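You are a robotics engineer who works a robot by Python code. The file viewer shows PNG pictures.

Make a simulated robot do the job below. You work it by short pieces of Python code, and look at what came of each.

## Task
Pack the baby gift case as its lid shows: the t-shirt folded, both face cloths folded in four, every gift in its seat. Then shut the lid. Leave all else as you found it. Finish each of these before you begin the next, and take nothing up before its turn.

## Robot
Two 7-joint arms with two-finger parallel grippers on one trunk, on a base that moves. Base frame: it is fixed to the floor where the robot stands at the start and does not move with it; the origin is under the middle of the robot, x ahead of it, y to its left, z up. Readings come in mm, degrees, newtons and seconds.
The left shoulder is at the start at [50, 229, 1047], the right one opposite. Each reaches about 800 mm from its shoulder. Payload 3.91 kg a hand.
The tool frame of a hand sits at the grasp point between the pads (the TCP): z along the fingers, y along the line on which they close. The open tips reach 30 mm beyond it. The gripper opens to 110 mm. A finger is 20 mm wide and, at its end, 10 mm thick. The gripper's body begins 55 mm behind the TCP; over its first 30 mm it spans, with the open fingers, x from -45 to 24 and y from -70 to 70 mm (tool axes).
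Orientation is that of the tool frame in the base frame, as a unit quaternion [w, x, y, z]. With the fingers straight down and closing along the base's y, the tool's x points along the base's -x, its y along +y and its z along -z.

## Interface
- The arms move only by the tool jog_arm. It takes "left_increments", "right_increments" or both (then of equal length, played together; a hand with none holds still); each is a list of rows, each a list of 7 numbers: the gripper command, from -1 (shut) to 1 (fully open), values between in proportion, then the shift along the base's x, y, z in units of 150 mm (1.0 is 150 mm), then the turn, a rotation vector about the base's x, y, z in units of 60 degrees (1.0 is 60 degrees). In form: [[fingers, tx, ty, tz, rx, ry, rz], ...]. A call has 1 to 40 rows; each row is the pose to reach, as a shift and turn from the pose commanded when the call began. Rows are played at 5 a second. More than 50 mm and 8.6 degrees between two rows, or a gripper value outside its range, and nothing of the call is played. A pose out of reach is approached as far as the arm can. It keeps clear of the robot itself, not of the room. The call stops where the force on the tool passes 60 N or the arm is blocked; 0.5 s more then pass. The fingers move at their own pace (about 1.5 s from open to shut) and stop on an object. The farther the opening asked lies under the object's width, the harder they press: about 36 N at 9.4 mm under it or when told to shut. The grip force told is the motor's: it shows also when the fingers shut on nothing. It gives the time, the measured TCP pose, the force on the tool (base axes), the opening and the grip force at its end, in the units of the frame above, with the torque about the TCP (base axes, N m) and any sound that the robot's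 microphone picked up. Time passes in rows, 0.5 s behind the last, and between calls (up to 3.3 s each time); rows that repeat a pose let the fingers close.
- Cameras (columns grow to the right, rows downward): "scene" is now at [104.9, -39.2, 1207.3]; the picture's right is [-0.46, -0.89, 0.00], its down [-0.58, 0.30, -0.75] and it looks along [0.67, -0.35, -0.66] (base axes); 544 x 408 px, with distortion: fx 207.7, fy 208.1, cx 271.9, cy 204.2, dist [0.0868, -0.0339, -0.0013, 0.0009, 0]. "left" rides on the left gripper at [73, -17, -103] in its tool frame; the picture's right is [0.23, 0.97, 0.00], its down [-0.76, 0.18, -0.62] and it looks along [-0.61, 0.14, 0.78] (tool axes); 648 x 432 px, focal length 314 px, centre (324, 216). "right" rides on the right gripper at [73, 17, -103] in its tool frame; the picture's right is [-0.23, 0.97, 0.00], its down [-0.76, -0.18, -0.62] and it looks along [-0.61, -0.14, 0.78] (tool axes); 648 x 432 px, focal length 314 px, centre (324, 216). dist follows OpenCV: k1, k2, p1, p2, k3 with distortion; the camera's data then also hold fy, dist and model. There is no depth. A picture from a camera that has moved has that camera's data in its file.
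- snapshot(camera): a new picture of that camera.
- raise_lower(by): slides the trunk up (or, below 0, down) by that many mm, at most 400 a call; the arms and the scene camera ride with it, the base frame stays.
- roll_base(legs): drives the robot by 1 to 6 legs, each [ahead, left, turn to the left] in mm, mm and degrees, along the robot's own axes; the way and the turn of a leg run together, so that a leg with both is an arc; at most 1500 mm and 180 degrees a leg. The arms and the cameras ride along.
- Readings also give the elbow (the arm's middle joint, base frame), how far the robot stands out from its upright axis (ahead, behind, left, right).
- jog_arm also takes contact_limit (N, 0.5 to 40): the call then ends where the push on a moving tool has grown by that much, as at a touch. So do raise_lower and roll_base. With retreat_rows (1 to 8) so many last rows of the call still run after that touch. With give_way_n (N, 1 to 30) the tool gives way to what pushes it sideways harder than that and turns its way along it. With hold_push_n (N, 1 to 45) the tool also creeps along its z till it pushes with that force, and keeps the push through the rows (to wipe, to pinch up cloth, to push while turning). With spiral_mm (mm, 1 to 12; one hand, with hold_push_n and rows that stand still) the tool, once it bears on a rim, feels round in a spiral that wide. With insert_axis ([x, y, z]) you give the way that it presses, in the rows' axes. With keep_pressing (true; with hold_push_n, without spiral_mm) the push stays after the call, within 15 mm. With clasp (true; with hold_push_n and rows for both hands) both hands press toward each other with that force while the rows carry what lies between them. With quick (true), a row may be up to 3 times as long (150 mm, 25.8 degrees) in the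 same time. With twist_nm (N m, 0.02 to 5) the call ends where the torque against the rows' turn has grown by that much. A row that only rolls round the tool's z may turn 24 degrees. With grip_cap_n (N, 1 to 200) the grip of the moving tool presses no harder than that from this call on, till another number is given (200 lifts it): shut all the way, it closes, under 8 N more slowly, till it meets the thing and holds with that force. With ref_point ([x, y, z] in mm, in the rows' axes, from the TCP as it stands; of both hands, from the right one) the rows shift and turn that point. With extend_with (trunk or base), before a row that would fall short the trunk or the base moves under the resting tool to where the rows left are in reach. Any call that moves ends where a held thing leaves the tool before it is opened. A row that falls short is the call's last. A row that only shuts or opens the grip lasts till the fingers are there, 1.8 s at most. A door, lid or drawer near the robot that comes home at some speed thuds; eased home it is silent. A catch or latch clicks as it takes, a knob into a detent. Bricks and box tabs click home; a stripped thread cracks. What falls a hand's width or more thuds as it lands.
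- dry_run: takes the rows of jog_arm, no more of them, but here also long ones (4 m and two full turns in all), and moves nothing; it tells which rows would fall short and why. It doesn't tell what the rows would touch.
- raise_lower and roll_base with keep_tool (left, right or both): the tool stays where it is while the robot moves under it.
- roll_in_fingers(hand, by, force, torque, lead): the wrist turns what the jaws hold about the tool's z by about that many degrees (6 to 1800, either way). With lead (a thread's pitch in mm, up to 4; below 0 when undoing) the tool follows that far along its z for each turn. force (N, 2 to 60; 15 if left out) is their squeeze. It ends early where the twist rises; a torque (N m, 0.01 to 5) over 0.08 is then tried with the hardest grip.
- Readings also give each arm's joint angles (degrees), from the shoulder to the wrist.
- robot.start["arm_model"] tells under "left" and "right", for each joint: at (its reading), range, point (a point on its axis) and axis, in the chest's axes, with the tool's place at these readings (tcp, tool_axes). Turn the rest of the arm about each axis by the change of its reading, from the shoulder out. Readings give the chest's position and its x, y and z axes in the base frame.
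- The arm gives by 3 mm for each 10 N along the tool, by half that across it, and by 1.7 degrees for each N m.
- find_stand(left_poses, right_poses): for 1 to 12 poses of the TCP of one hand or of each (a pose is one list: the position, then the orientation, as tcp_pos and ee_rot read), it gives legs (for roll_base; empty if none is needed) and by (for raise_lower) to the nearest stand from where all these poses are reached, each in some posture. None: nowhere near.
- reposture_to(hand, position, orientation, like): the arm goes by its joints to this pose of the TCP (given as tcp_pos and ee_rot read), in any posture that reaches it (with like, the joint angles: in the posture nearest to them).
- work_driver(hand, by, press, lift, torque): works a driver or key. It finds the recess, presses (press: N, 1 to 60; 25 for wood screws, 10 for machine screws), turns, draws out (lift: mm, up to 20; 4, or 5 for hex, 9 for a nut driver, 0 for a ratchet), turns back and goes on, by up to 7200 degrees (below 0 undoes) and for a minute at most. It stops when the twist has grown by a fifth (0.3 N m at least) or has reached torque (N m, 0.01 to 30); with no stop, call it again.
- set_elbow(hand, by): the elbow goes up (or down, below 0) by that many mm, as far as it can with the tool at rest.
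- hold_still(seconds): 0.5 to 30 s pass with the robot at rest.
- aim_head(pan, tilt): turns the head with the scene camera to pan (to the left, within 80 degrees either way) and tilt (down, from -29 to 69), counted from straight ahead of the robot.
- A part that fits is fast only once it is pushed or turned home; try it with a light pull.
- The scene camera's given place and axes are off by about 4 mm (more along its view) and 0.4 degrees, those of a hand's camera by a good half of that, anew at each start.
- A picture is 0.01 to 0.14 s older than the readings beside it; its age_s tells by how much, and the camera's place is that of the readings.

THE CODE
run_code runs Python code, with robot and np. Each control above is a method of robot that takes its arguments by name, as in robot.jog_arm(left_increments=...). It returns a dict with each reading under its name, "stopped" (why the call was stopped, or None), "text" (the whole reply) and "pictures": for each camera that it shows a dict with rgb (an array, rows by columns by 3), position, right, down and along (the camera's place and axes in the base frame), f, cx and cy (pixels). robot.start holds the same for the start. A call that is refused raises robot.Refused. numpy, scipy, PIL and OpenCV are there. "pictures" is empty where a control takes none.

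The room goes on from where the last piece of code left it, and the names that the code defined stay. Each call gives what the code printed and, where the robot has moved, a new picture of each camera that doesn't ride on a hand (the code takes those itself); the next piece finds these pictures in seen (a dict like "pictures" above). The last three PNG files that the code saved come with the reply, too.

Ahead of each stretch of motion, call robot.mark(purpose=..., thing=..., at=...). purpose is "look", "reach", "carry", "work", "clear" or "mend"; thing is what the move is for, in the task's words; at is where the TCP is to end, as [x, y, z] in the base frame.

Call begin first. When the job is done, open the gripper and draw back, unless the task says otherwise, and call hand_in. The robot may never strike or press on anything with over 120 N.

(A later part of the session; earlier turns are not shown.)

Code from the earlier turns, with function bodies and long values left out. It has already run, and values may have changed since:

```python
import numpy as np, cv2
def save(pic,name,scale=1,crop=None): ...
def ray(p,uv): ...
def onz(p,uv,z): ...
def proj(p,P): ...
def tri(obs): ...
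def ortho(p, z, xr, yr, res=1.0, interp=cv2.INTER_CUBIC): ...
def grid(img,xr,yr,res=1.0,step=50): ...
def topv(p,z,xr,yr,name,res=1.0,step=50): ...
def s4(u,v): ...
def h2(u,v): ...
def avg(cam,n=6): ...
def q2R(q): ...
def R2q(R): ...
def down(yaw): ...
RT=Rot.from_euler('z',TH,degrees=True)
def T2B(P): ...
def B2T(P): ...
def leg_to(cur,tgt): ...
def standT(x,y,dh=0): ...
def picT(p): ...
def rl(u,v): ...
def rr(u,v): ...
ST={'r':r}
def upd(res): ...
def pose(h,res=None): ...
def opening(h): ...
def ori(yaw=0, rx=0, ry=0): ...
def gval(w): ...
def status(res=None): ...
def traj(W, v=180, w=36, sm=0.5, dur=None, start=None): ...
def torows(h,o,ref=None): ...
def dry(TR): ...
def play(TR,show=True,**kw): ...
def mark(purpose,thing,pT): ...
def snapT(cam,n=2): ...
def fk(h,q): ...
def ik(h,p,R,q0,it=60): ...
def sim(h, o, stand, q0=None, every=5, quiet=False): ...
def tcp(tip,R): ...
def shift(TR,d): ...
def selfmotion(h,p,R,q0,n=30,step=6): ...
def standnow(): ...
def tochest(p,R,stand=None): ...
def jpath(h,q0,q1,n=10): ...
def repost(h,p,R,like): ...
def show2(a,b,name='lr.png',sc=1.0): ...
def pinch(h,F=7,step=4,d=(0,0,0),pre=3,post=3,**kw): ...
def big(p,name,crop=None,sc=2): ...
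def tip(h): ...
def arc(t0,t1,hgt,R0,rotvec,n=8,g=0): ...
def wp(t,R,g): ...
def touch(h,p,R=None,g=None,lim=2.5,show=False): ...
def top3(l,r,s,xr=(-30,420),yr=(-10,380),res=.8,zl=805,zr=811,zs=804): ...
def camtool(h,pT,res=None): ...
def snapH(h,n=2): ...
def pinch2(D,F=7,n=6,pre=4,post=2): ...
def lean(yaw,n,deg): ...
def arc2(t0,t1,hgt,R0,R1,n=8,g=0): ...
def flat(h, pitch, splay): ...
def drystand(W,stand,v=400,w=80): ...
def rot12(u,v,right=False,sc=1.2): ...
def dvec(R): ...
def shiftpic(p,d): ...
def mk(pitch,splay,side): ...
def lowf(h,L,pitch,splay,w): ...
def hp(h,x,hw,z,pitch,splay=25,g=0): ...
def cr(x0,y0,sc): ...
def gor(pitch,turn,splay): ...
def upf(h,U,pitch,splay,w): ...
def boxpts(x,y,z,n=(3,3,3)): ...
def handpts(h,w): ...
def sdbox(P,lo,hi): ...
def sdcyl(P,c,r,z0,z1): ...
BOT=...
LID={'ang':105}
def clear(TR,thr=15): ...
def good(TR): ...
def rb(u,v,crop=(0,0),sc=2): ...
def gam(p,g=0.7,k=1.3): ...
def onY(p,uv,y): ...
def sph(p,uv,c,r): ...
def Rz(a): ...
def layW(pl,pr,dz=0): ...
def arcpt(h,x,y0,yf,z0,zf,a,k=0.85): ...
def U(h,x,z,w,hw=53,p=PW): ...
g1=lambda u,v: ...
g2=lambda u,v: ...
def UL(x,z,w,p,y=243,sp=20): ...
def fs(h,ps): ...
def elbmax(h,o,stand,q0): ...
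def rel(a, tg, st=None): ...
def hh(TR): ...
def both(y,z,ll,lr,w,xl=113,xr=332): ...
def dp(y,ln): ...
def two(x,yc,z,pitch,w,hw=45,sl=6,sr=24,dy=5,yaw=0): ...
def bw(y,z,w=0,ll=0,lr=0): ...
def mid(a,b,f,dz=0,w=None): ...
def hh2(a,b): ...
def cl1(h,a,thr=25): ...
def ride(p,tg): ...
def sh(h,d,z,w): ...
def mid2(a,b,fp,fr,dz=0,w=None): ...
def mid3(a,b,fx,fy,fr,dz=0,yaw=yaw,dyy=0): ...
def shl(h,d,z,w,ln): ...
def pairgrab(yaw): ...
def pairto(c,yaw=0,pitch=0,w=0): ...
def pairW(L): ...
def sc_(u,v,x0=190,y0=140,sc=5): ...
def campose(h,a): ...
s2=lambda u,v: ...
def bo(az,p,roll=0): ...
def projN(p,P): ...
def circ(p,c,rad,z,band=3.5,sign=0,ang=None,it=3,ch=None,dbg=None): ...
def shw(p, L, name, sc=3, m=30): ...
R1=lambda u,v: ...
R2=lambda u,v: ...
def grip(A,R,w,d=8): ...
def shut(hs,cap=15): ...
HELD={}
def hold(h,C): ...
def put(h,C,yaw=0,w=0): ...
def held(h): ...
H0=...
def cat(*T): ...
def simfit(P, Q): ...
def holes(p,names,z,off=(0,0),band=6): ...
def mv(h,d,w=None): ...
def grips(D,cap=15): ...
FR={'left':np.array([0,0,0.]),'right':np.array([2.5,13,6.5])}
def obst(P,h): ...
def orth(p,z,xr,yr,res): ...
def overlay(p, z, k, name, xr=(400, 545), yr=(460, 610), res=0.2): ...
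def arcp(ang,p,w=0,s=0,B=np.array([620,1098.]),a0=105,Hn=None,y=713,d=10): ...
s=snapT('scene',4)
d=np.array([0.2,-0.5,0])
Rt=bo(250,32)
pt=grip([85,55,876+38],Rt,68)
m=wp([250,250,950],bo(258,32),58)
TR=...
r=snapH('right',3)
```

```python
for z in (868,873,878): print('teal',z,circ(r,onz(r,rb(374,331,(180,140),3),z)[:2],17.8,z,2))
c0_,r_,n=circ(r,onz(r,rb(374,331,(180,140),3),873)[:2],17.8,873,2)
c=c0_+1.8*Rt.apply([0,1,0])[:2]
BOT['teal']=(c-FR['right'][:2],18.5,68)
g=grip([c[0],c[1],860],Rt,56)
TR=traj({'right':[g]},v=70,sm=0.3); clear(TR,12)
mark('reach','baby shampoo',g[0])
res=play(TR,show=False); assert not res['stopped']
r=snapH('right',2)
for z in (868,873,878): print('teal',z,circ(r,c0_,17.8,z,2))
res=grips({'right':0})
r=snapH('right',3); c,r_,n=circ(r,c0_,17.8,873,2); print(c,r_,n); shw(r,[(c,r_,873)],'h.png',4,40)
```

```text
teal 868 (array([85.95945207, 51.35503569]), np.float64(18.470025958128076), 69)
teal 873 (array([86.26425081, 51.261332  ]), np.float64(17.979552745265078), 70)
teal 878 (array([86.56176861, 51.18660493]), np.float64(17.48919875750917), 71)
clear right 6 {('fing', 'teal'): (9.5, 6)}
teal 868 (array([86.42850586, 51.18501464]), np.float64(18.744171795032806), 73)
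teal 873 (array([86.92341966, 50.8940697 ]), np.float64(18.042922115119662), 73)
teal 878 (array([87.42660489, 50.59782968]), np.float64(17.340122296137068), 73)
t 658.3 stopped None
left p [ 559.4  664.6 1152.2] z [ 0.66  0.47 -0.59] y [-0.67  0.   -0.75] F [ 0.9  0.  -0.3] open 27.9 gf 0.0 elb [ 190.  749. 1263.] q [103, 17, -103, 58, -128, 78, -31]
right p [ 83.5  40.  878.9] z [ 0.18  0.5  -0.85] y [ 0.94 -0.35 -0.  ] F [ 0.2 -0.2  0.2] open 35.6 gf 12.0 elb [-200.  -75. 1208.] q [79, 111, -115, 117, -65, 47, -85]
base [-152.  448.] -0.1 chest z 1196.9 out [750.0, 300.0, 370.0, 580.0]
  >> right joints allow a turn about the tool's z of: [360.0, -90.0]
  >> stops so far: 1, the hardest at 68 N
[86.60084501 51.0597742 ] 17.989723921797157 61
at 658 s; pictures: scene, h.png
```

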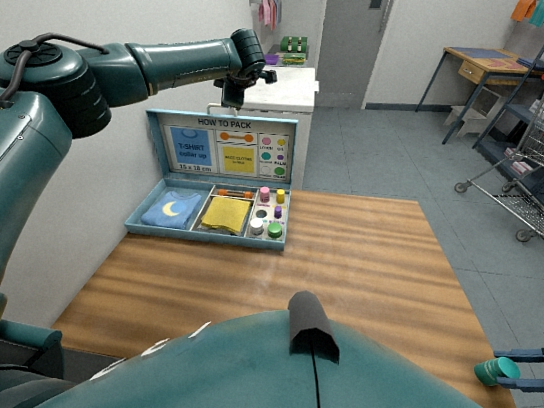

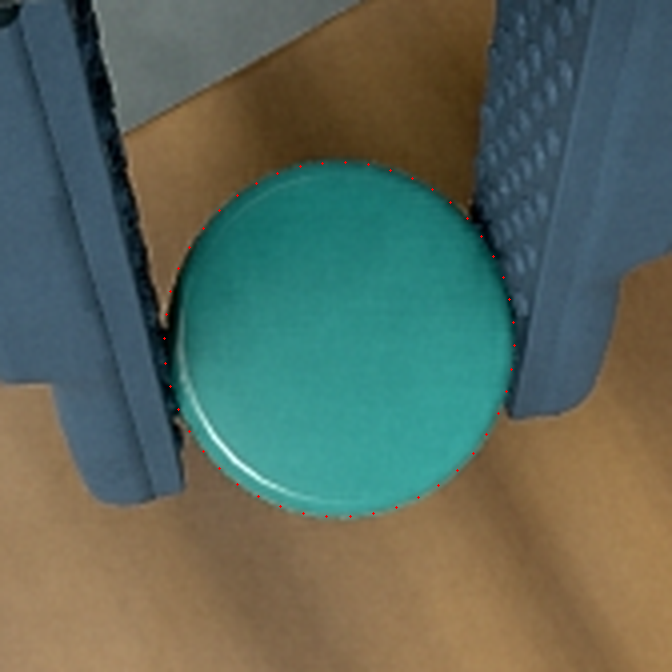

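```python
hold('right',[c[0],c[1],874.5]); BOT.pop('teal')
sp=np.array([421.3,569.1])
W=[put('right',[c[0]+2,c[1]+3,915]),put('right',[140,120,958],1),put('right',[390,470,966],10),put('right',[sp[0],sp[1]-2,962],12),put('right',[sp[0],sp[1],921],12)]
TR=traj({'right':W},v=[90,160,210,130,60],sm=0.5)
assert good(TR); clear(TR,20); assert hh(TR)>25
print([np.round(p+R.apply(HELD['right'][0])).tolist() for p,R,_ in TR['right'][-9:]])
mark('carry','baby shampoo',W[-1][0])
res=play(TR)
r=snapH('right',3); big(r,'br.png',None,1.3)
hb=held('right'); print('held',hb,circ(r,hb[:2],17.8,hb[2],1.5),r['position'])
k0=0.985*np.exp(1j*np.radians(-0.4)); k=(k0,complex(*sp)-k0*complex(*H0['shampoo'][0]))
overlay(r,838.5,k,'ov.png',xr=(340,500),yr=(490,620))
```

```text
dry 26 rows: every row is in reach
clear right 26 {}
hand-hand 30
[[395.0, 490.0, 965.0], [404.0, 514.0, 964.0], [412.0, 538.0, 963.0], [418.0, 556.0, 959.0], [421.0, 566.0, 952.0], [421.0, 568.0, 941.0], [421.0, 569.0, 930.0], [421.0, 569.0, 924.0], [421.0, 569.0, 921.0]]
t 663.8 stopped None
left p [ 559.5  664.5 1152.2] z [ 0.66  0.47 -0.59] y [-0.67  0.   -0.74] F [ 0.8  0.2 -0.2] open 27.9 gf 0.1 elb [ 190.  749. 1262.] q [103, 17, -103, 58, -128, 78, -31]
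right p [421.1 557.5 925.1] z [ 0.07  0.52 -0.85] y [ 0.99 -0.14 -0.01] F [ 0.5 -0.4 -0.7] open 35.6 gf 11.8 elb [ 198.  247. 1134.] q [78, -1, -91, 47, -77, 56, -41]
base [-152.  448.] -0.1 chest z 1196.6 out [750.0, 300.0, 370.0, 300.0]
  >> right joints allow a turn about the tool's z of: [220.0, -130.0]
  >> stops so far: 1, the hardest at 68 N
held [421.69765854 568.93854882 920.68883444] (array([421.73726834, 568.82309926]), np.float64(17.84777030283962), 54) [ 436.62304646  564.27538842 1047.87599351]
at 664 s; pictures: scene, br.png, ov.png
```

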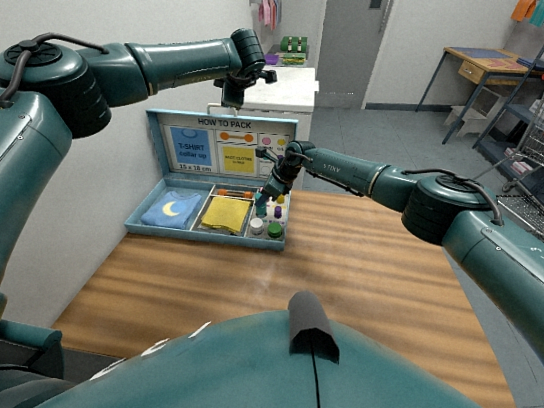

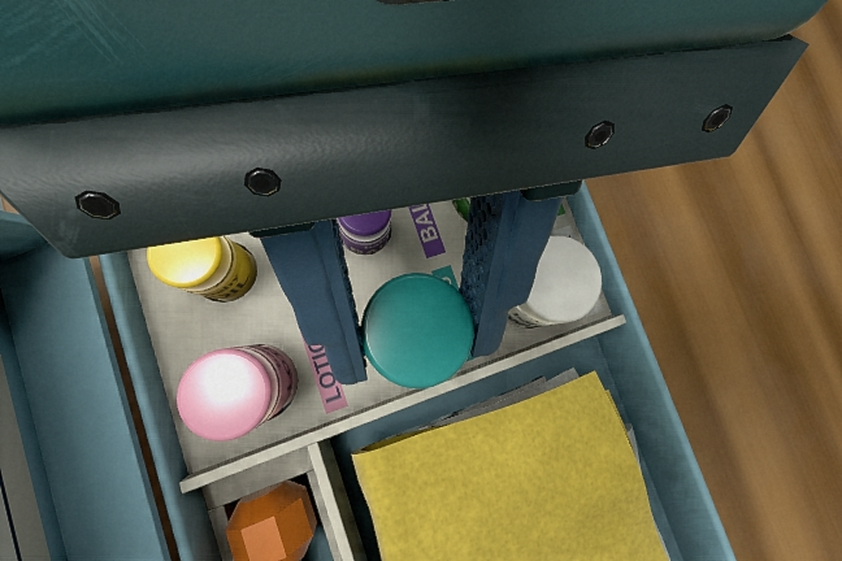

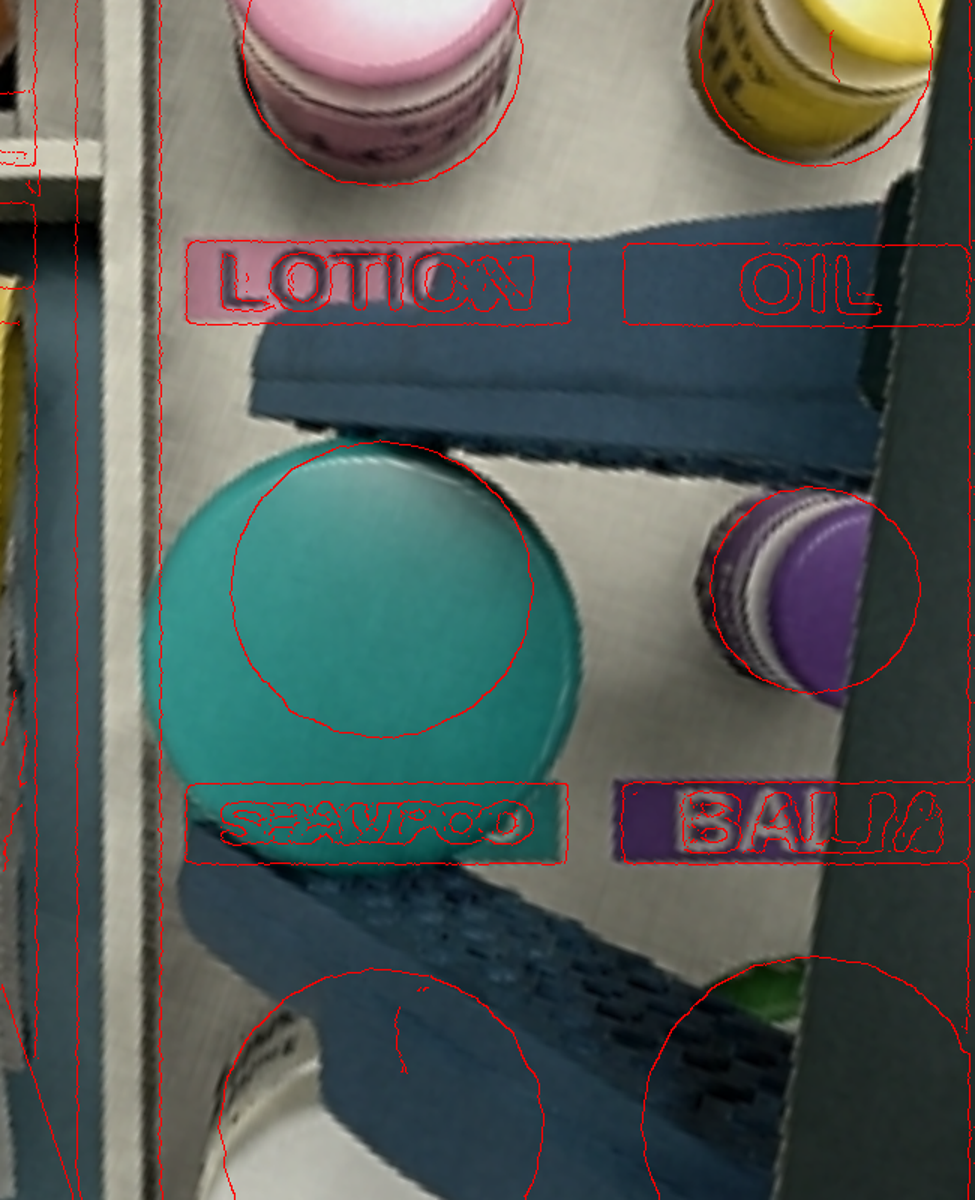

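```python
d=np.array([0,0.3,0])
TR=traj({'right':[mv('right',d+[0,0,-6]),mv('right',d+[0,0,-46])]},v=[25,24],sm=0.2)
clear(TR,10)
mark('carry','baby shampoo',TR['right'][-1][0])
res=play(TR,contact_limit=5); print(held('right'))
```

```text
clear right 11 {('fing', 'case'): (9.8, 11)}
t 666.4 stopped stopped in row 10 (right hand): the force on the tool changed by as much as was asked; the commanded pose now lies on the row's line, as far along as the tool got
left p [ 559.3  664.6 1152.2] z [ 0.66  0.47 -0.59] y [-0.67  0.   -0.75] F [0.6 0.2 0. ] open 27.9 gf 0.0 elb [ 189.  750. 1262.] q [103, 17, -103, 58, -128, 78, -31]
right p [421.3 557.7 888.4] z [ 0.07  0.53 -0.85] y [ 0.99 -0.14 -0.  ] F [ 0.6 -0.3  0.4] open 35.3 gf 13.9 elb [ 193.  258. 1114.] q [74, -3, -91, 42, -78, 53, -45]
base [-152.  448.] -0.1 chest z 1196.5 out [750.0, 300.0, 370.0, 300.0]
  >> right joints allow a turn about the tool's z of: [220.0, -120.0]
  >> stops so far: 1, the hardest at 68 N
  >> stopped in row 10 (right hand): the force on the tool changed by as much as was asked; the commanded pose now lies on the row's line, as far along as the tool got
[421.9825284  569.18458085 884.01197834]
at 666 s; pictures: scene
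```

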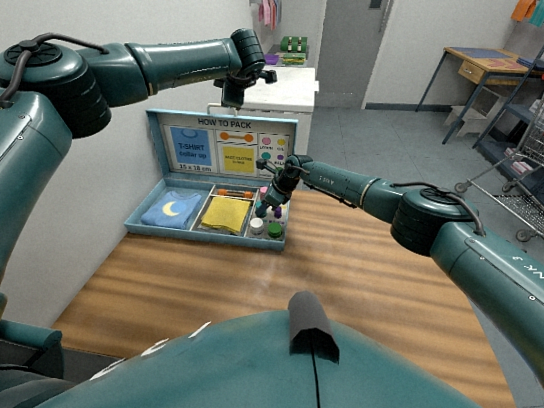

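```python
mark('clear','baby shampoo',pose('right')[0])
res=grips({'right':43})
r1=snapH('right',3)
BOT['shampoo']=((419,556),18,77)
TR=traj({'right':[mv('right',[0,-4,42],44),mv('right',[-15,-50,70],48)]},v=[90,130],sm=0.4)
clear(TR,10); assert hh(TR)>12
res=play(TR)
r=snapH('right',3); big(r,'br.png',None,1.6)
for z in (878,883,888): print(z,circ(r1,(422,569),17.8,z,2),circ(r,(422,569),17.8,z,3))
s=snapT('scene',6); save(s,'s.png',7,(120,90,310,260))
```

```text
t 667.0 stopped None
left p [ 559.4  664.6 1152.3] z [ 0.66  0.47 -0.59] y [-0.67  0.   -0.75] F [ 0.4  0.5 -0.2] open 27.9 gf 0.1 elb [ 190.  749. 1262.] q [103, 17, -103, 58, -128, 78, -31]
right p [421.3 557.7 888.3] z [ 0.07  0.53 -0.85] y [ 0.99 -0.14 -0.  ] F [ 0.4 -0.3 -0.1] open 43.4 gf 0.1 elb [ 193.  258. 1114.] q [74, -3, -91, 42, -78, 53, -45]
base [-152.  448.] -0.1 chest z 1196.6 out [750.0, 300.0, 370.0, 300.0]
  >> right joints allow a turn about the tool's z of: [220.0, -120.0]
  >> stops so far: 1, the hardest at 68 N
clear right 7 {('fing', 'shampoo'): (2.1, 2)}
hand-hand 54
t 668.9 stopped None
left p [ 559.2  664.6 1152.2] z [ 0.66  0.47 -0.59] y [-0.67  0.   -0.74] F [ 0.7  0.4 -0.2] open 27.9 gf 0.0 elb [ 190.  750. 1262.] q [103, 17, -103, 58, -128, 78, -31]
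right p [406.5 507.6 958.5] z [ 0.07  0.52 -0.85] y [ 0.99 -0.14 -0.  ] F [ 0.5 -0.2 -0.3] open 47.7 gf 0.0 elb [ 200.  179. 1153.] q [82, 11, -91, 65, -79, 56, -34]
base [-152.  448.] -0.1 chest z 1196.6 out [750.0, 300.0, 370.0, 340.0]
  >> right joints allow a turn about the tool's z of: [210.0, -130.0]
  >> stops so far: 1, the hardest at 68 N
878 (array([421.60131236, 569.20053812]), np.float64(18.72209815846851), 64) (array([420.70441848, 571.14385748]), np.float64(18.763516601920436), 60)
883 (array([422.17286726, 569.01913531]), np.float64(18.009498233577638), 65) (array([420.68014977, 569.70740792]), np.float64(18.315401062001364), 60)
888 (array([422.74278332, 568.82043965]), np.float64(17.30141884497619), 65) (array([420.72669338, 568.34445064]), np.float64(17.851556355055155), 60)
at 669 s; pictures: scene, br.png, s.png
```

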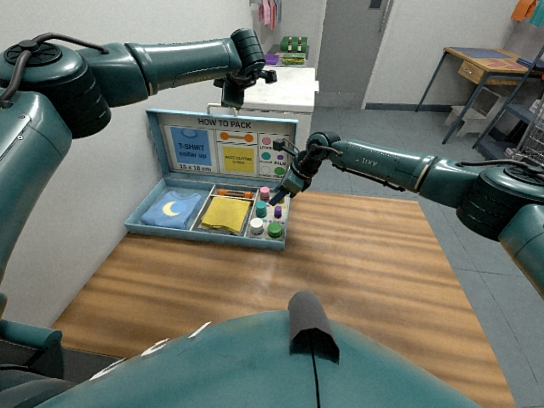

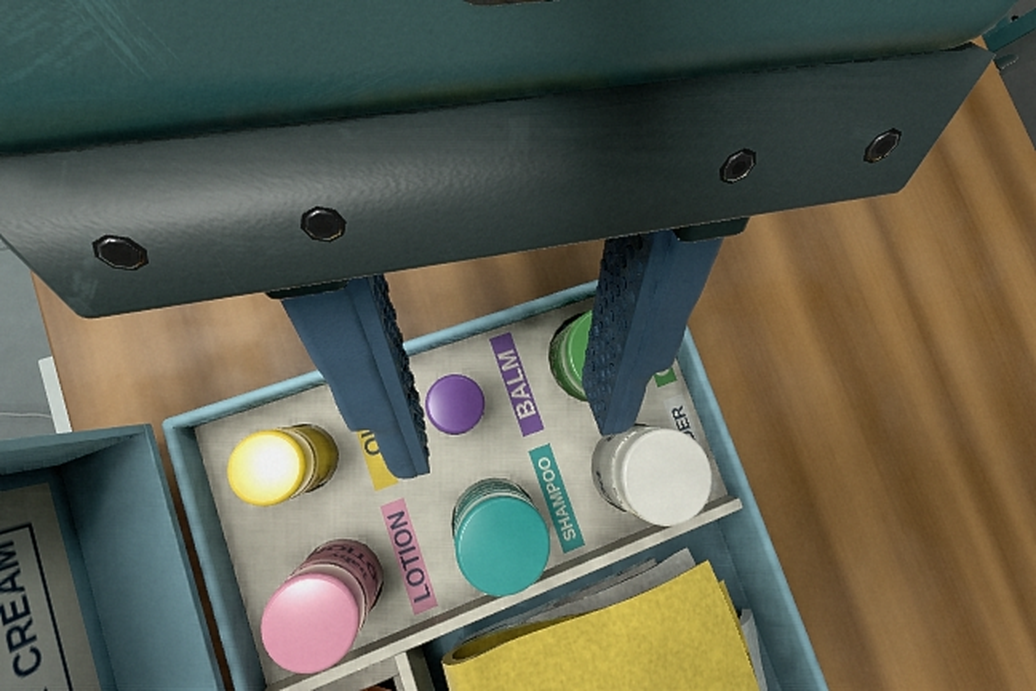

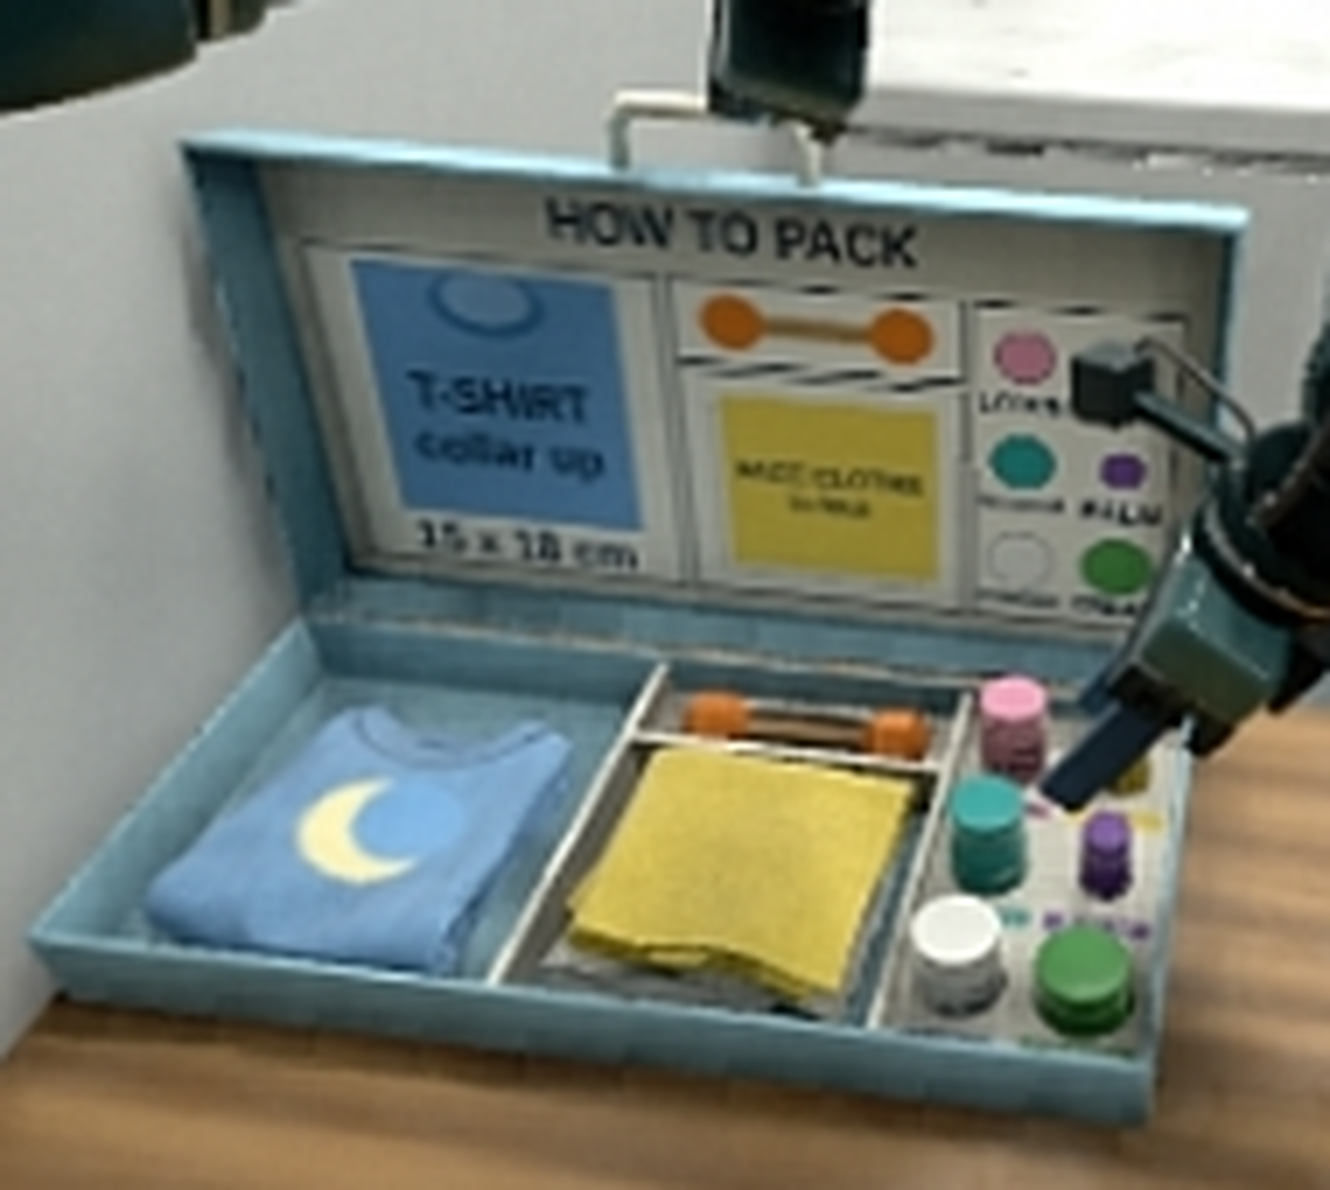

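```python
from scipy.optimize import least_squares
B_=[sc_(*p,455,340,8) for p in [(152,232),(158,208),(175,290),(215,335),(255,360)]]
T_=[sc_(*p,455,340,8) for p in [(344,175),(385,129),(450,155),(526,255),(490,314),(420,285),(365,228)]]
def f(x,zt=803):
    return np.r_[[np.linalg.norm(onz(s,np.array(u),zt+1)[:2]-x[:2])-18.2 for u in B_],[np.linalg.norm(onz(s,np.array(u),zt+x[2])[:2]-x[:2])-17.9 for u in T_]]
o=least_squares(f,[84,53,70]); print(o.x,o.fun.round(1))
for nm,c_,rd in (('lotion',(494.5,570),16.4),('oil',(494,513),13.4),('powder',(349.3,569.3),19.5)):
    print(nm,[(z,circ(r1,c_,rd,z,3)[0].round(1).tolist(),circ(r,c_,rd,z,3)[0].round(1).tolist()) for z in (876,884)])
l=snapH('left',4); big(l,'bl.png',(150,160,420,432),4)
```

```text
[83.87760951 52.2551887  68.12267447] [ 0.3 -0.1 -0.1 -0.1  0.2  0.2 -0.1 -0.9 -0.   0.1 -0.9 -0.2]
lotion [(876, [493.8, 568.1], [494.6, 570.8]), (884, [495.9, 568.4], [493.7, 569.6])]
oil [(876, [492.8, 512.3], [496.7, 512.6]), (884, [494.2, 510.7], [493.8, 512.7])]
powder [(876, [349.1, 569.7], [348.0, 570.5]), (884, [354.3, 569.3], [350.9, 568.4])]
at 669 s; pictures: bl.png
```

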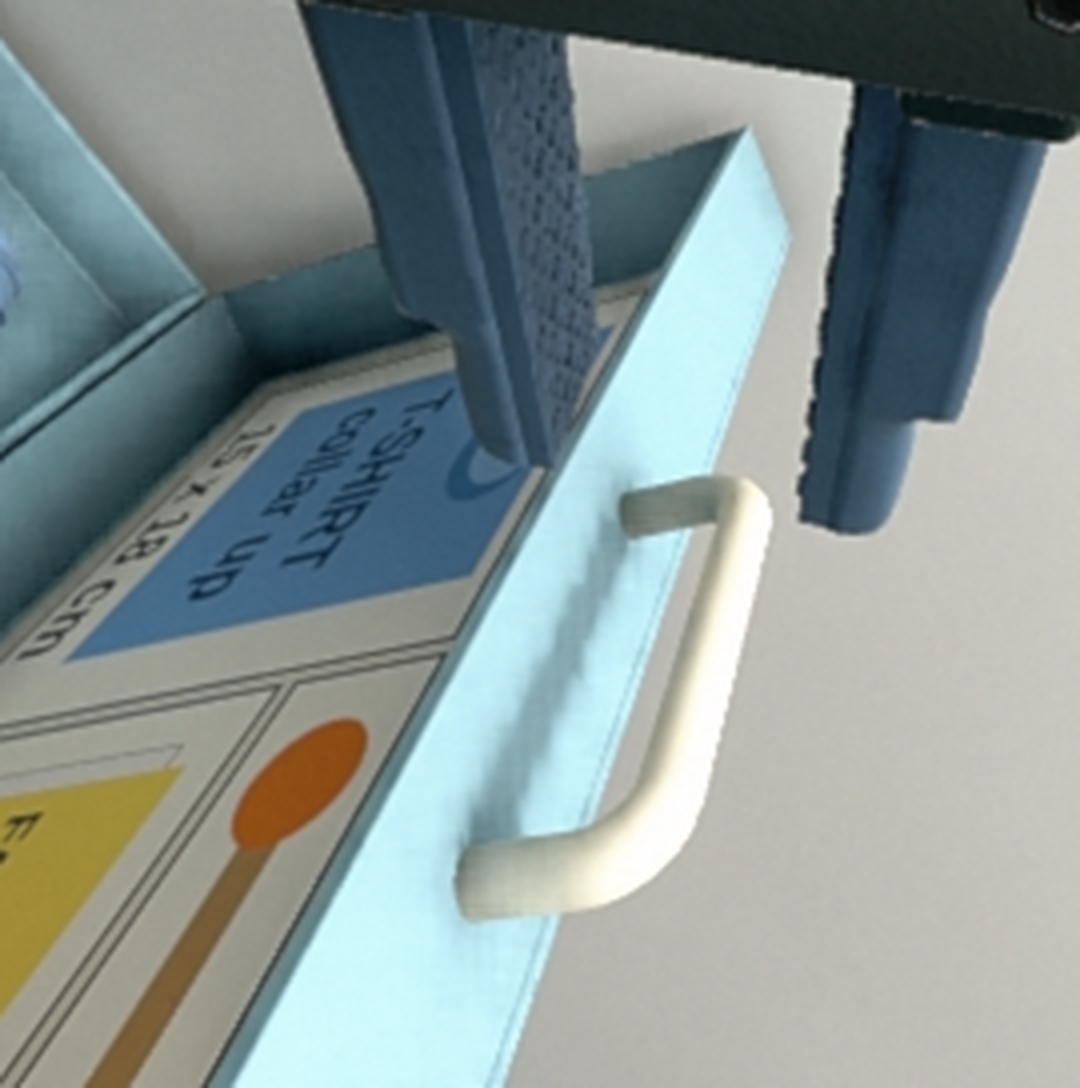

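```python
Lp=lambda u,v: np.array(rb(u,v,(150,160),4)); Sp=lambda u,v: np.array(sc_(u,v,120,90,7))
print('corner',tri([(l,Lp(748,128)),(s,Sp(182,145))]))
print('hinge L',tri([(l,Lp(203,296)),(s,Sp(304,615))]))
print('leg L',tri([(l,Lp(630,515)),(s,Sp(620,168))]))
print('leg R',tri([(l,Lp(468,882)),(s,Sp(808,183))]))
print('bar L',tri([(l,Lp(743,505)),(s,Sp(624,104))]))
print('left only: corner',onY(l,Lp(748,128),961).round(1),'outer',onY(l,Lp(791,236),961).round(1),'hinge',onY(l,Lp(203,296),961).round(1))
for yc in (713,):
    for hw in (40,42,44): print(hw,onY(l,Lp(630,515),yc+hw).round(1),onY(l,Lp(468,882),yc-hw).round(1))
print('bar',onY(l,Lp(738,560),740).round(1),onY(l,Lp(678,790),686).round(1), l['position'])
for nm,uv,y in (('TL',Sp(182,145),965),('TR',Sp(1248,213),469),('HL',Sp(304,615),965),('FL',Sp(30,937),965),('FR',Sp(1152,1072),469)): print(nm,onY(s,uv,y).round(),onz(s,uv,851).round())
```

```text
corner (array([ 604.15781   ,  970.28549172, 1069.97351772]), [array([-0.3,  0.1]), array([0.1, 0.1])])
hinge L (array([543.53358542, 968.09404404, 840.57593503]), [array([-2.3,  1.4]), array([1. , 0.8])])
leg L (array([ 626.0401014 ,  768.18852682, 1064.79686744]), [array([-2.5,  1.5]), array([0.5, 0.7])])
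leg R (array([ 624.42220008,  675.54163294, 1064.78921601]), [array([-4.7,  4.6]), array([0.8, 0.8])])
bar L (array([ 632.99450238,  762.84077492, 1090.88688014]), [array([-2.5,  1.3]), array([0.4, 0.7])])
left only: corner [ 602.4  961.  1072.5] outer [ 644.   961.  1062.7] hinge [543.  961.  841.2]
40 [ 619.4  753.  1071.7] [ 624.3  673.  1062.4]
42 [ 620.3  755.  1070.4] [ 622.7  671.  1064.6]
44 [ 621.2  757.  1069.1] [ 621.2  669.  1066.9]
bar [ 631.6  740.  1092.8] [ 632.5  686.  1092. ] [ 527.78251359  547.92308061 1203.63742837]
TL [ 597.  965. 1073.] [1111. 1368.  851.]
TR [ 413.  469. 1156.] [1129.  482.  851.]
HL [537. 965. 850.] [535. 964. 851.]
FL [307. 965. 850.] [306. 964. 851.]
FR [ 159.  469. 1058.] [302. 475. 851.]
at 669 s; pictures: none, as the robot has not moved
```

```python
Rh=flat('left',47,-28); B0=np.array([632,711,1092.4])
nh=-Rh.apply([0,1,0]); dh=Rh.apply([0,0,1]); print(nh,dh)
gp=grip(B0+nh*1.5,Rh,21,7); g1=(gp[0]-dh*26,Rh,21)
rr=wp([270,230,960],bo(245,30),50)
W={'left':[mid((*pose('left'),26),g1,.5),g1],'right':[mv('right',[-45,-120,20],50),rr]}
TR=traj(W,v=[150,150],sm=0.5)
assert good(TR); clear(TR,20); hh(TR)
mark('reach','lid',gp[0])
res=play(TR)
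l2=snapH('left',4); big(l2,'bl.png',(200,160,440,432),4); print(l2['position'])
print([np.round((np.array([647,431])-projN(l2,np.array([632,y,1092.4]))-[200,160])*4) for y in (690,713,736)])
```

```text
[ 6.81998360e-01 -1.94289029e-16  7.31353702e-01] [ 0.64574699  0.46947156 -0.60216881]
dry 14 rows: every row is in reach
clear left 14 {('fing', 'lid'): (-3.5, 14)}
clear right 14 {}
hand-hand 67
t 672.1 stopped None
left p [ 601.4  687.4 1123.4] z [ 0.64  0.47 -0.6 ] y [-0.68 -0.   -0.73] F [ 0.5 -0.   0. ] open 21.7 gf 0.1 elb [ 201.  712. 1234.] q [98, 10, -103, 37, -126, 68, -41]
right p [262.1 215.9 985.9] z [ 0.21  0.46 -0.86] y [ 0.91 -0.42 -0.  ] F [ 0.6 -0.1  0.1] open 50.8 gf 0.0 elb [ 1.000e+00 -7.200e+01  1.184e+03] q [85, 74, -93, 120, -84, 55, -23]
base [-152.  448.] -0.1 chest z 1195.1 out [790.0, 300.0, 330.0, 580.0]
  >> left joints allow a turn about the tool's z of: [130.0, -220.0]
  >> right joints allow a turn about the tool's z of: [190.0, -150.0]
  >> stops so far: 1, the hardest at 68 N
[ 570.97337804  570.74129996 1176.27093203]
[array([439., 587.]), array([479., 479.]), array([510., 395.])]
at 672 s; pictures: scene, bl.png
```

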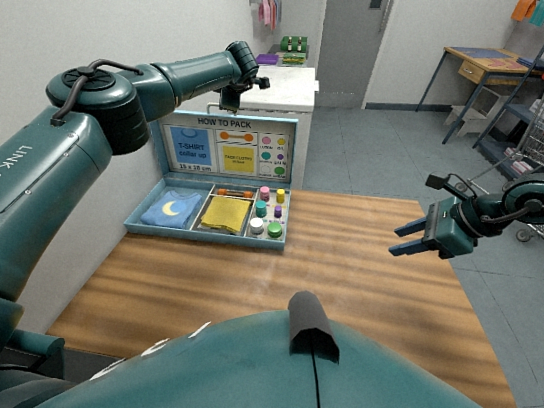

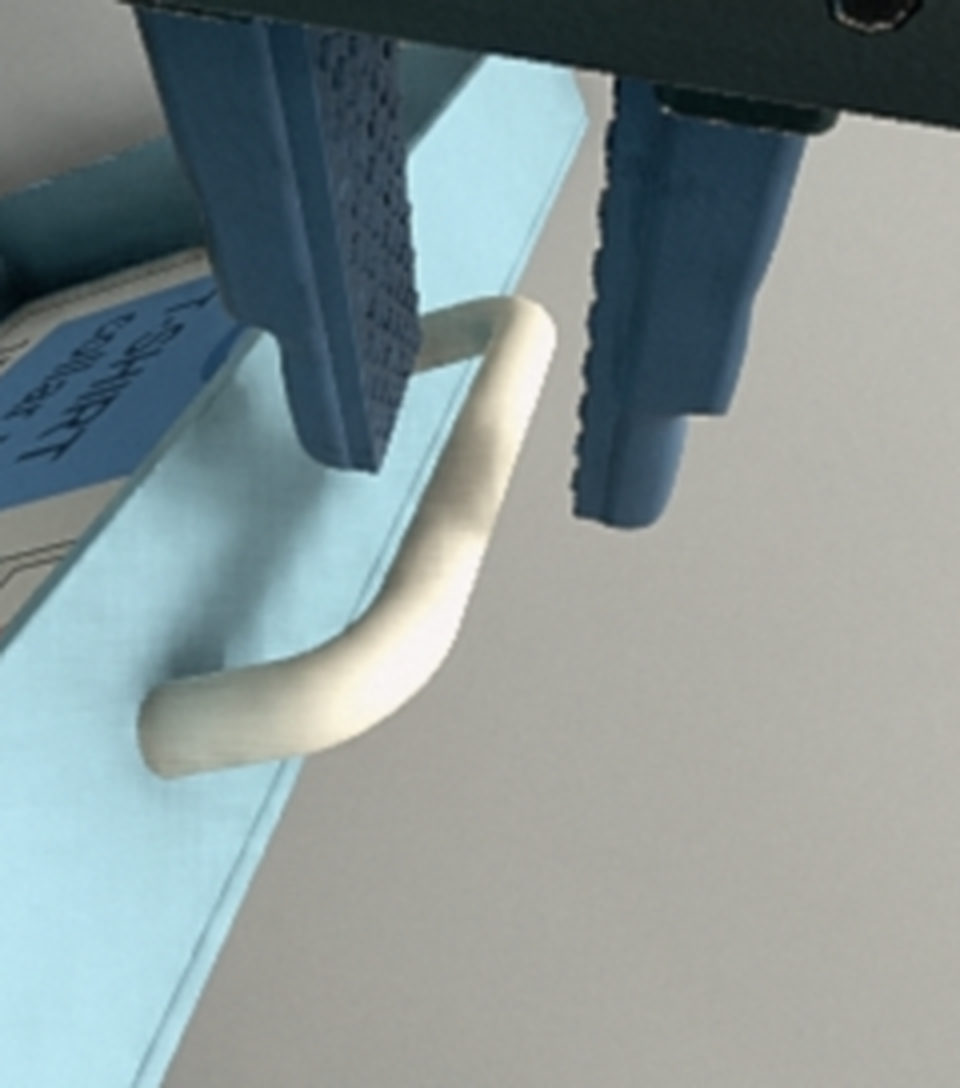

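```python
Lq=lambda u,v: np.array(rb(u,v,(200,160),4))
print('leg R',tri([(l,Lp(470,882)),(l2,Lq(160,732))]))
print('bar L',tri([(l,Lp(743,505)),(l2,Lq(523,328))]))
# bar as a line along Y: planes from both pictures
def plane(p,a,b): n=np.cross(ray(p,a),ray(p,b)); n/=np.linalg.norm(n); return n,n@p['position']
def planeY(p,a): n=np.cross(ray(p,a),[0,1,0]); n/=np.linalg.norm(n); return n,n@p['position']
n1,c1=planeY(l,Lp(713,650)); n2,c2=planeY(l2,Lq(467,479)); n3,c3=planeY(s,Sp(680,107))
print(n1.round(2),n2.round(2),n3.round(2))
print('l,l2',np.linalg.solve([n1[[0,2]],n2[[0,2]]],[c1,c2]))
print('l2,s',np.linalg.solve([n2[[0,2]],n3[[0,2]]],[c2,c3+n3@[5,0,-1]]))
print(onY(l2,Lq(467,479),713),onY(l2,Lq(160,732),670))
```

```text
leg R (array([ 622.05665524,  669.70802326, 1065.78461824]), [array([ 0.5, -0.6]), array([-0.7,  0.7])])
bar L (array([ 629.82534394,  756.28232147, 1091.73331752]), [array([ 0.2, -0. ]), array([-0.2,  0. ])])
[ 0.73 -0.    0.68] [ 0.82 -0.    0.57] [ 0.36 -0.    0.93]
l,l2 [ 624.11383717 1100.47507141]
l2,s [ 626.63978208 1096.872239  ]
[ 630.83267272  713.         1090.89179097] [ 622.3537225   670.         1064.86812558]
at 672 s; pictures: none, as the robot has not moved
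```

```python
B0=np.array([629.6,711,1092.6]); gp=grip(B0+nh*0.4,Rh,21,7.5)
TR=traj({'left':[mid((*pose('left'),21),gp,.35,0)[:1]+(Rh,21),gp]},v=25,sm=0.2)
res=play(TR,contact_limit=3)
l=snapH('left',2); big(l,'bl.png',(200,160,440,432),3)
if not res['stopped']:
    res=grips({'left':0},8)
    l=snapH('left',2); big(l,'br.png',(200,160,440,432),3)
```

```text
t 673.8 stopped None
left p [ 615.4  700.3 1105.7] z [ 0.64  0.47 -0.6 ] y [-0.68 -0.   -0.73] F [ 1.   0.  -0.1] open 21.7 gf 0.0 elb [ 204.  695. 1219.] q [95, 7, -102, 27, -125, 63, -45]
right p [262.4 216.2 985.9] z [ 0.21  0.46 -0.86] y [ 0.91 -0.42  0.  ] F [ 0.5 -0.2 -0.1] open 50.8 gf 0.1 elb [ 1.000e+00 -7.200e+01  1.184e+03] q [85, 74, -93, 120, -84, 56, -23]
base [-152.  448.] -0.1 chest z 1195.0 out [810.0, 300.0, 310.0, 580.0]
  >> left joints allow a turn about the tool's z of: [130.0, -220.0]
  >> stops so far: 1, the hardest at 68 N
t 675.2 stopped None
left p [ 615.   700.4 1105.9] z [ 0.65  0.47 -0.6 ] y [-0.69  0.01 -0.73] F [-3.8  0.3 -0.1] open 9.6 gf 16.2 elb [ 204.  696. 1219.] q [95, 7, -102, 28, -125, 63, -46]
right p [262.  216.3 986.2] z [ 0.21  0.46 -0.86] y [ 0.91 -0.42  0.  ] F [ 0.6 -0.2  0. ] open 50.8 gf 0.0 elb [ 1.000e+00 -7.200e+01  1.184e+03] q [85, 74, -93, 120, -84, 56, -23]
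base [-152.  448.] -0.1 chest z 1195.1 out [800.0, 300.0, 310.0, 580.0]
  >> left joints allow a turn about the tool's z of: [130.0, -220.0]
  >> stops so far: 1, the hardest at 68 N
at 675 s; pictures: scene, bl.png, br.png
```

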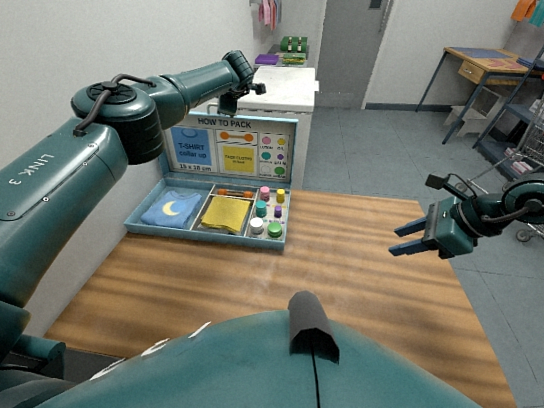

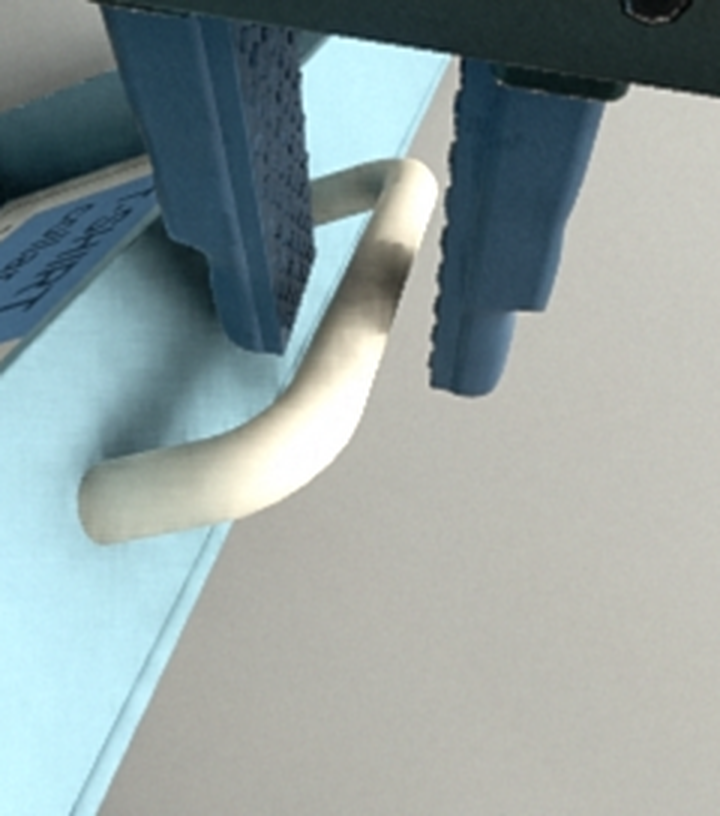

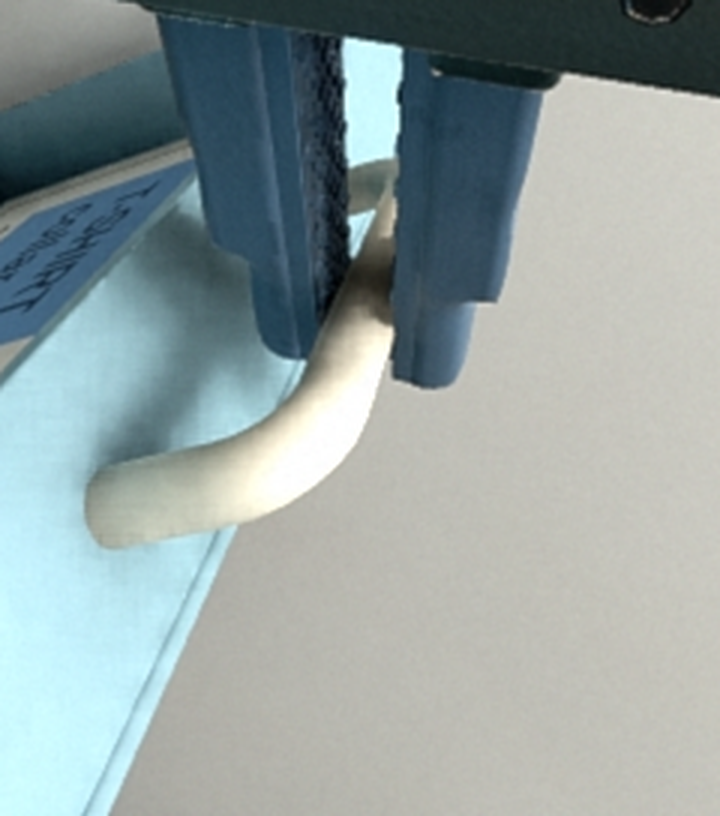

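```python
LID['ang']=None
p_,R_=pose('left'); Bc=p_+R_.apply([0,0,30-7.5]); print(Bc); hold('left',Bc)
Hn=np.array([539,848.]); v=Bc[[0,2]]-Hn; RAD=np.linalg.norm(v); A0=np.degrees(np.arctan2(v[1],-v[0])); print(RAD,A0)
def barp(a,rad=None,Hn_=None):
    H_=Hn if Hn_ is None else Hn_; rr_=RAD if rad is None else rad; t=np.radians(a)
    return np.array([H_[0]-rr_*np.cos(t),Bc[1],H_[1]+rr_*np.sin(t)])
def radial():
    F=RT.inv().apply(ST['r']['left_force'])-F0; b=held('left'); u=np.array([b[0]-Hn[0],0,b[2]-Hn[1]]); a=np.degrees(np.arctan2(u[2],-u[0])); n_=np.linalg.norm(u); u/=n_
    print('angle',round(a,1),'radius',round(n_,1),'F radial',round(F@u,1),'F against closing',round(F@np.array([u[2],0,-u[0]]),1),'Fy',round(F[1],1))
F0=np.array([0.7,0,-0.1])
W=[put('left',barp(a)) for a in np.linspace(A0,70,12)[1:]]
TR=traj({'left':W},v=[35,55]+[75]*9,sm=0.4)
assert good(TR); hh(TR); print(elbmax('left',TR['left'],standnow(),ST['r']['left_joint angles']))
mark('work','lid',put('left',barp(4.7))[0])
res=play(TR); radial()
l=snapH('left',2); big(l,'bl.png',None,1.5)
```

```text
[ 629.49319242  710.88796247 1092.2951578 ]
260.5170666148525 110.3259219664548
dry 16 rows: every row is in reach
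hand-hand 297
(856, np.float64(0.4), array([ 105.75166537,   38.58408018, -106.05900837,   99.71025537,
       -131.40937019,   88.84099305,  -14.95873021]))
t 678.9 stopped None
left p [ 436.2  702.7 1106.8] z [ 0.65  0.47 -0.6 ] y [-0.68  0.   -0.73] F [ 1.6  4.2 -1.7] open 9.6 gf 16.7 elb [ 142.  856. 1257.] q [105, 38, -106, 100, -132, 89, -15]
right p [263.  216.5 985.8] z [ 0.21  0.46 -0.86] y [ 0.91 -0.42  0.  ] F [ 0.6 -0.2  0. ] open 50.8 gf 0.0 elb [ 1.000e+00 -7.200e+01  1.184e+03] q [85, 74, -93, 119, -84, 55, -23]
base [-152.  448.] -0.1 chest z 1195.1 out [620.0, 300.0, 480.0, 580.0]
  >> left joints allow a turn about the tool's z of: [170.0, -210.0]
  >> stops so far: 1, the hardest at 68 N
angle 70.2 radius 260.8 F radial -1.8 F against closing 0.3 Fy 4.2
at 679 s; pictures: scene, bl.png
```

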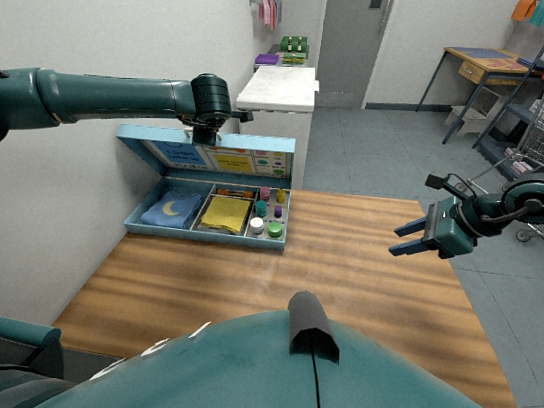

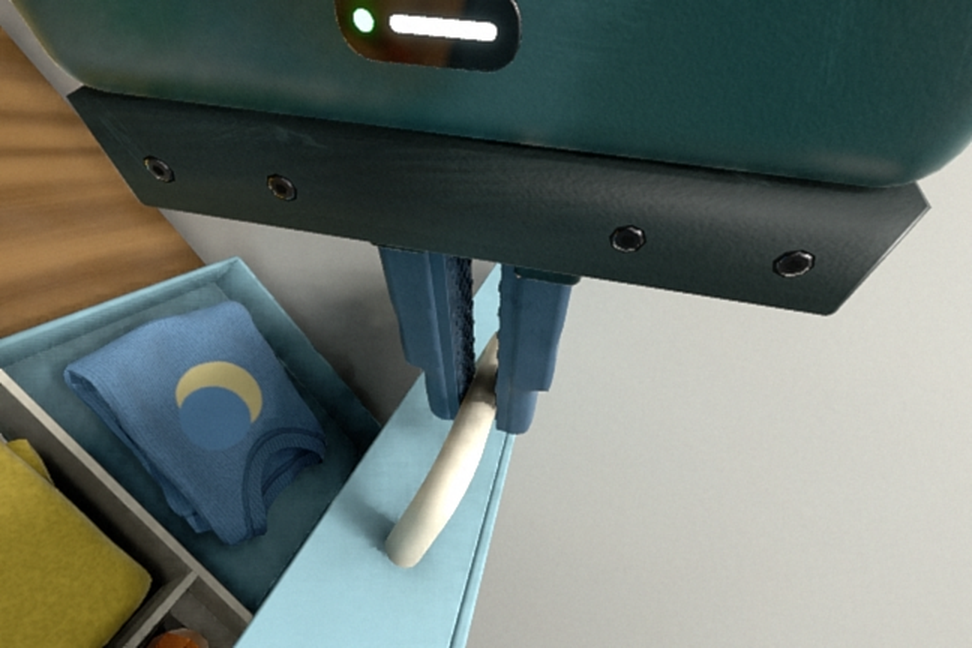

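```python
W=[put('left',barp(a,260.3)+[0,2.2+1.8*(70-a)/50,0]) for a in np.linspace(70,20,15)[1:]]
TR=traj({'left':W},v=[55]+[75]*11+[60,45],sm=0.4)
assert good(TR); hh(TR); print(elbmax('left',TR['left'],standnow(),ST['r']['left_joint angles']))
res=play(TR); radial()
l=snapH('left',2); big(l,'bl.png',None,1.5)
```

```text
dry 19 rows: every row is in reach
hand-hand 287
(893, np.float64(0.3), array([  91.81105915,   45.35796821, -121.24970217,  129.02311773,
       -151.3246467 ,   99.04558259,   15.14733806]))
t 683.0 stopped None
left p [278.8 703.4 951.2] z [ 0.65  0.46 -0.61] y [-0.68  0.   -0.73] F [-0.5  3.9 -0.3] open 9.6 gf 16.8 elb [ 122.  889. 1187.] q [90, 46, -119, 129, -152, 99, 14]
right p [262.7 216.3 985.9] z [ 0.21  0.46 -0.86] y [ 0.91 -0.42  0.  ] F [ 0.4 -0.2  0. ] open 50.8 gf 0.1 elb [ 1.000e+00 -7.200e+01  1.186e+03] q [84, 74, -93, 119, -84, 55, -23]
base [-152.  448.] -0.1 chest z 1197.1 out [470.0, 300.0, 510.0, 580.0]
  >> left joints allow a turn about the tool's z of: [200.0, -170.0]
  >> stops so far: 1, the hardest at 68 N
angle 20.0 radius 261.4 F radial 1.1 F against closing -0.6 Fy 3.9
at 683 s; pictures: scene, bl.png
```

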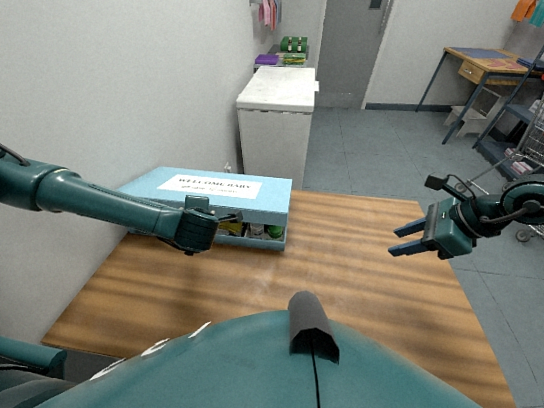

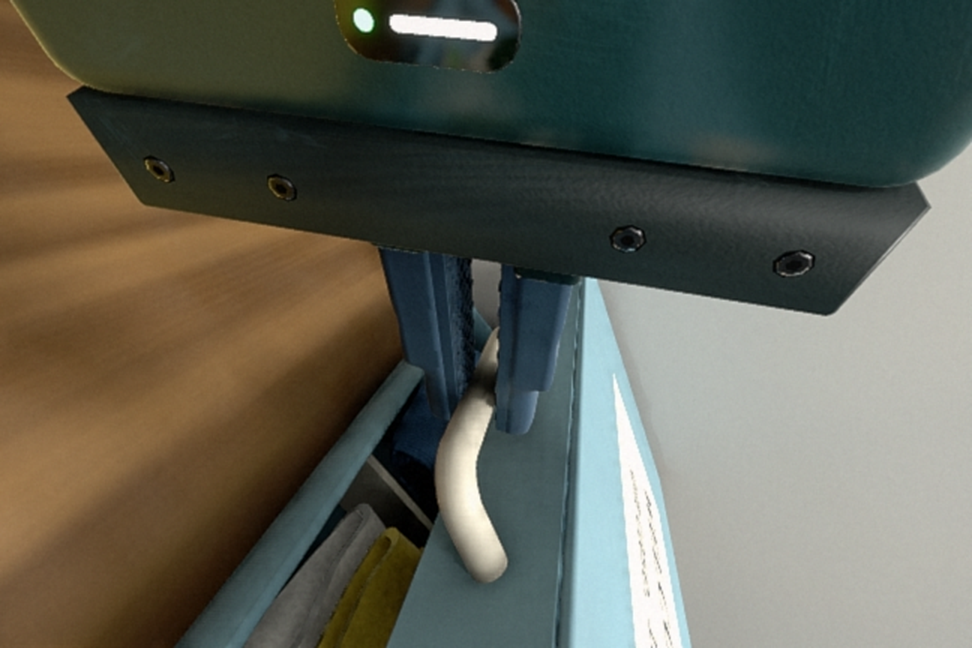

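```python
W=[put('left',barp(a,261.3)+[0,4,0]) for a in np.linspace(20,2.8,7)[1:]]
TR=traj({'left':W},v=25,sm=0.2)
assert good(TR); print(elbmax('left',TR['left'],standnow(),ST['r']['left_joint angles']))
res=play(TR,contact_limit=6); radial(); print([x for x in res['text'].split('\n') if 'sound' in x.lower() or 'click' in x.lower() or 'heard' in x.lower()])
l=snapH('left',2); big(l,'bl.png',None,1.5)
s=snapT('scene',6); save(s,'s.png',7,(110,160,310,270))
```

```text
dry 17 rows: every row is in reach
(889, np.float64(0.0), array([  85.09031199,   38.95393272, -131.06280537,  122.6843832 ,
       -158.47255925,   95.83269465,   26.36300897]))
t 686.9 stopped stopped in row 17 (left hand): the force on the tool changed by as much as was asked; the commanded pose now lies on the row's line, as far along as the tool got
left p [264.7 703.4 881.8] z [ 0.64  0.46 -0.61] y [-0.69 -0.   -0.73] F [ 0.3 -0.3 -0.9] open 9.6 gf 16.5 elb [ 129.  876. 1146.] q [80, 43, -123, 123, -161, 98, 20]
right p [262.8 216.1 985.7] z [ 0.21  0.46 -0.86] y [ 0.91 -0.42  0.  ] F [ 0.7 -0.1  0.1] open 50.8 gf 0.0 elb [ 1.000e+00 -7.200e+01  1.186e+03] q [84, 74, -93, 119, -84, 55, -23]
base [-152.  448.] -0.1 chest z 1197.1 out [470.0, 300.0, 500.0, 580.0]
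  >> left joints allow a turn about the tool's z of: [210.0, -150.0]
  >> heard: thud
  >> stops so far: 1, the hardest at 68 N
  >> stopped in row 17 (left hand): the force on the tool changed by as much as was asked; the commanded pose now lies on the row's line, as far along as the tool got
angle 4.4 radius 260.6 F radial 0.3 F against closing -0.8 Fy -0.3
['heard: thud']
at 687 s; pictures: scene, bl.png, s.png
```

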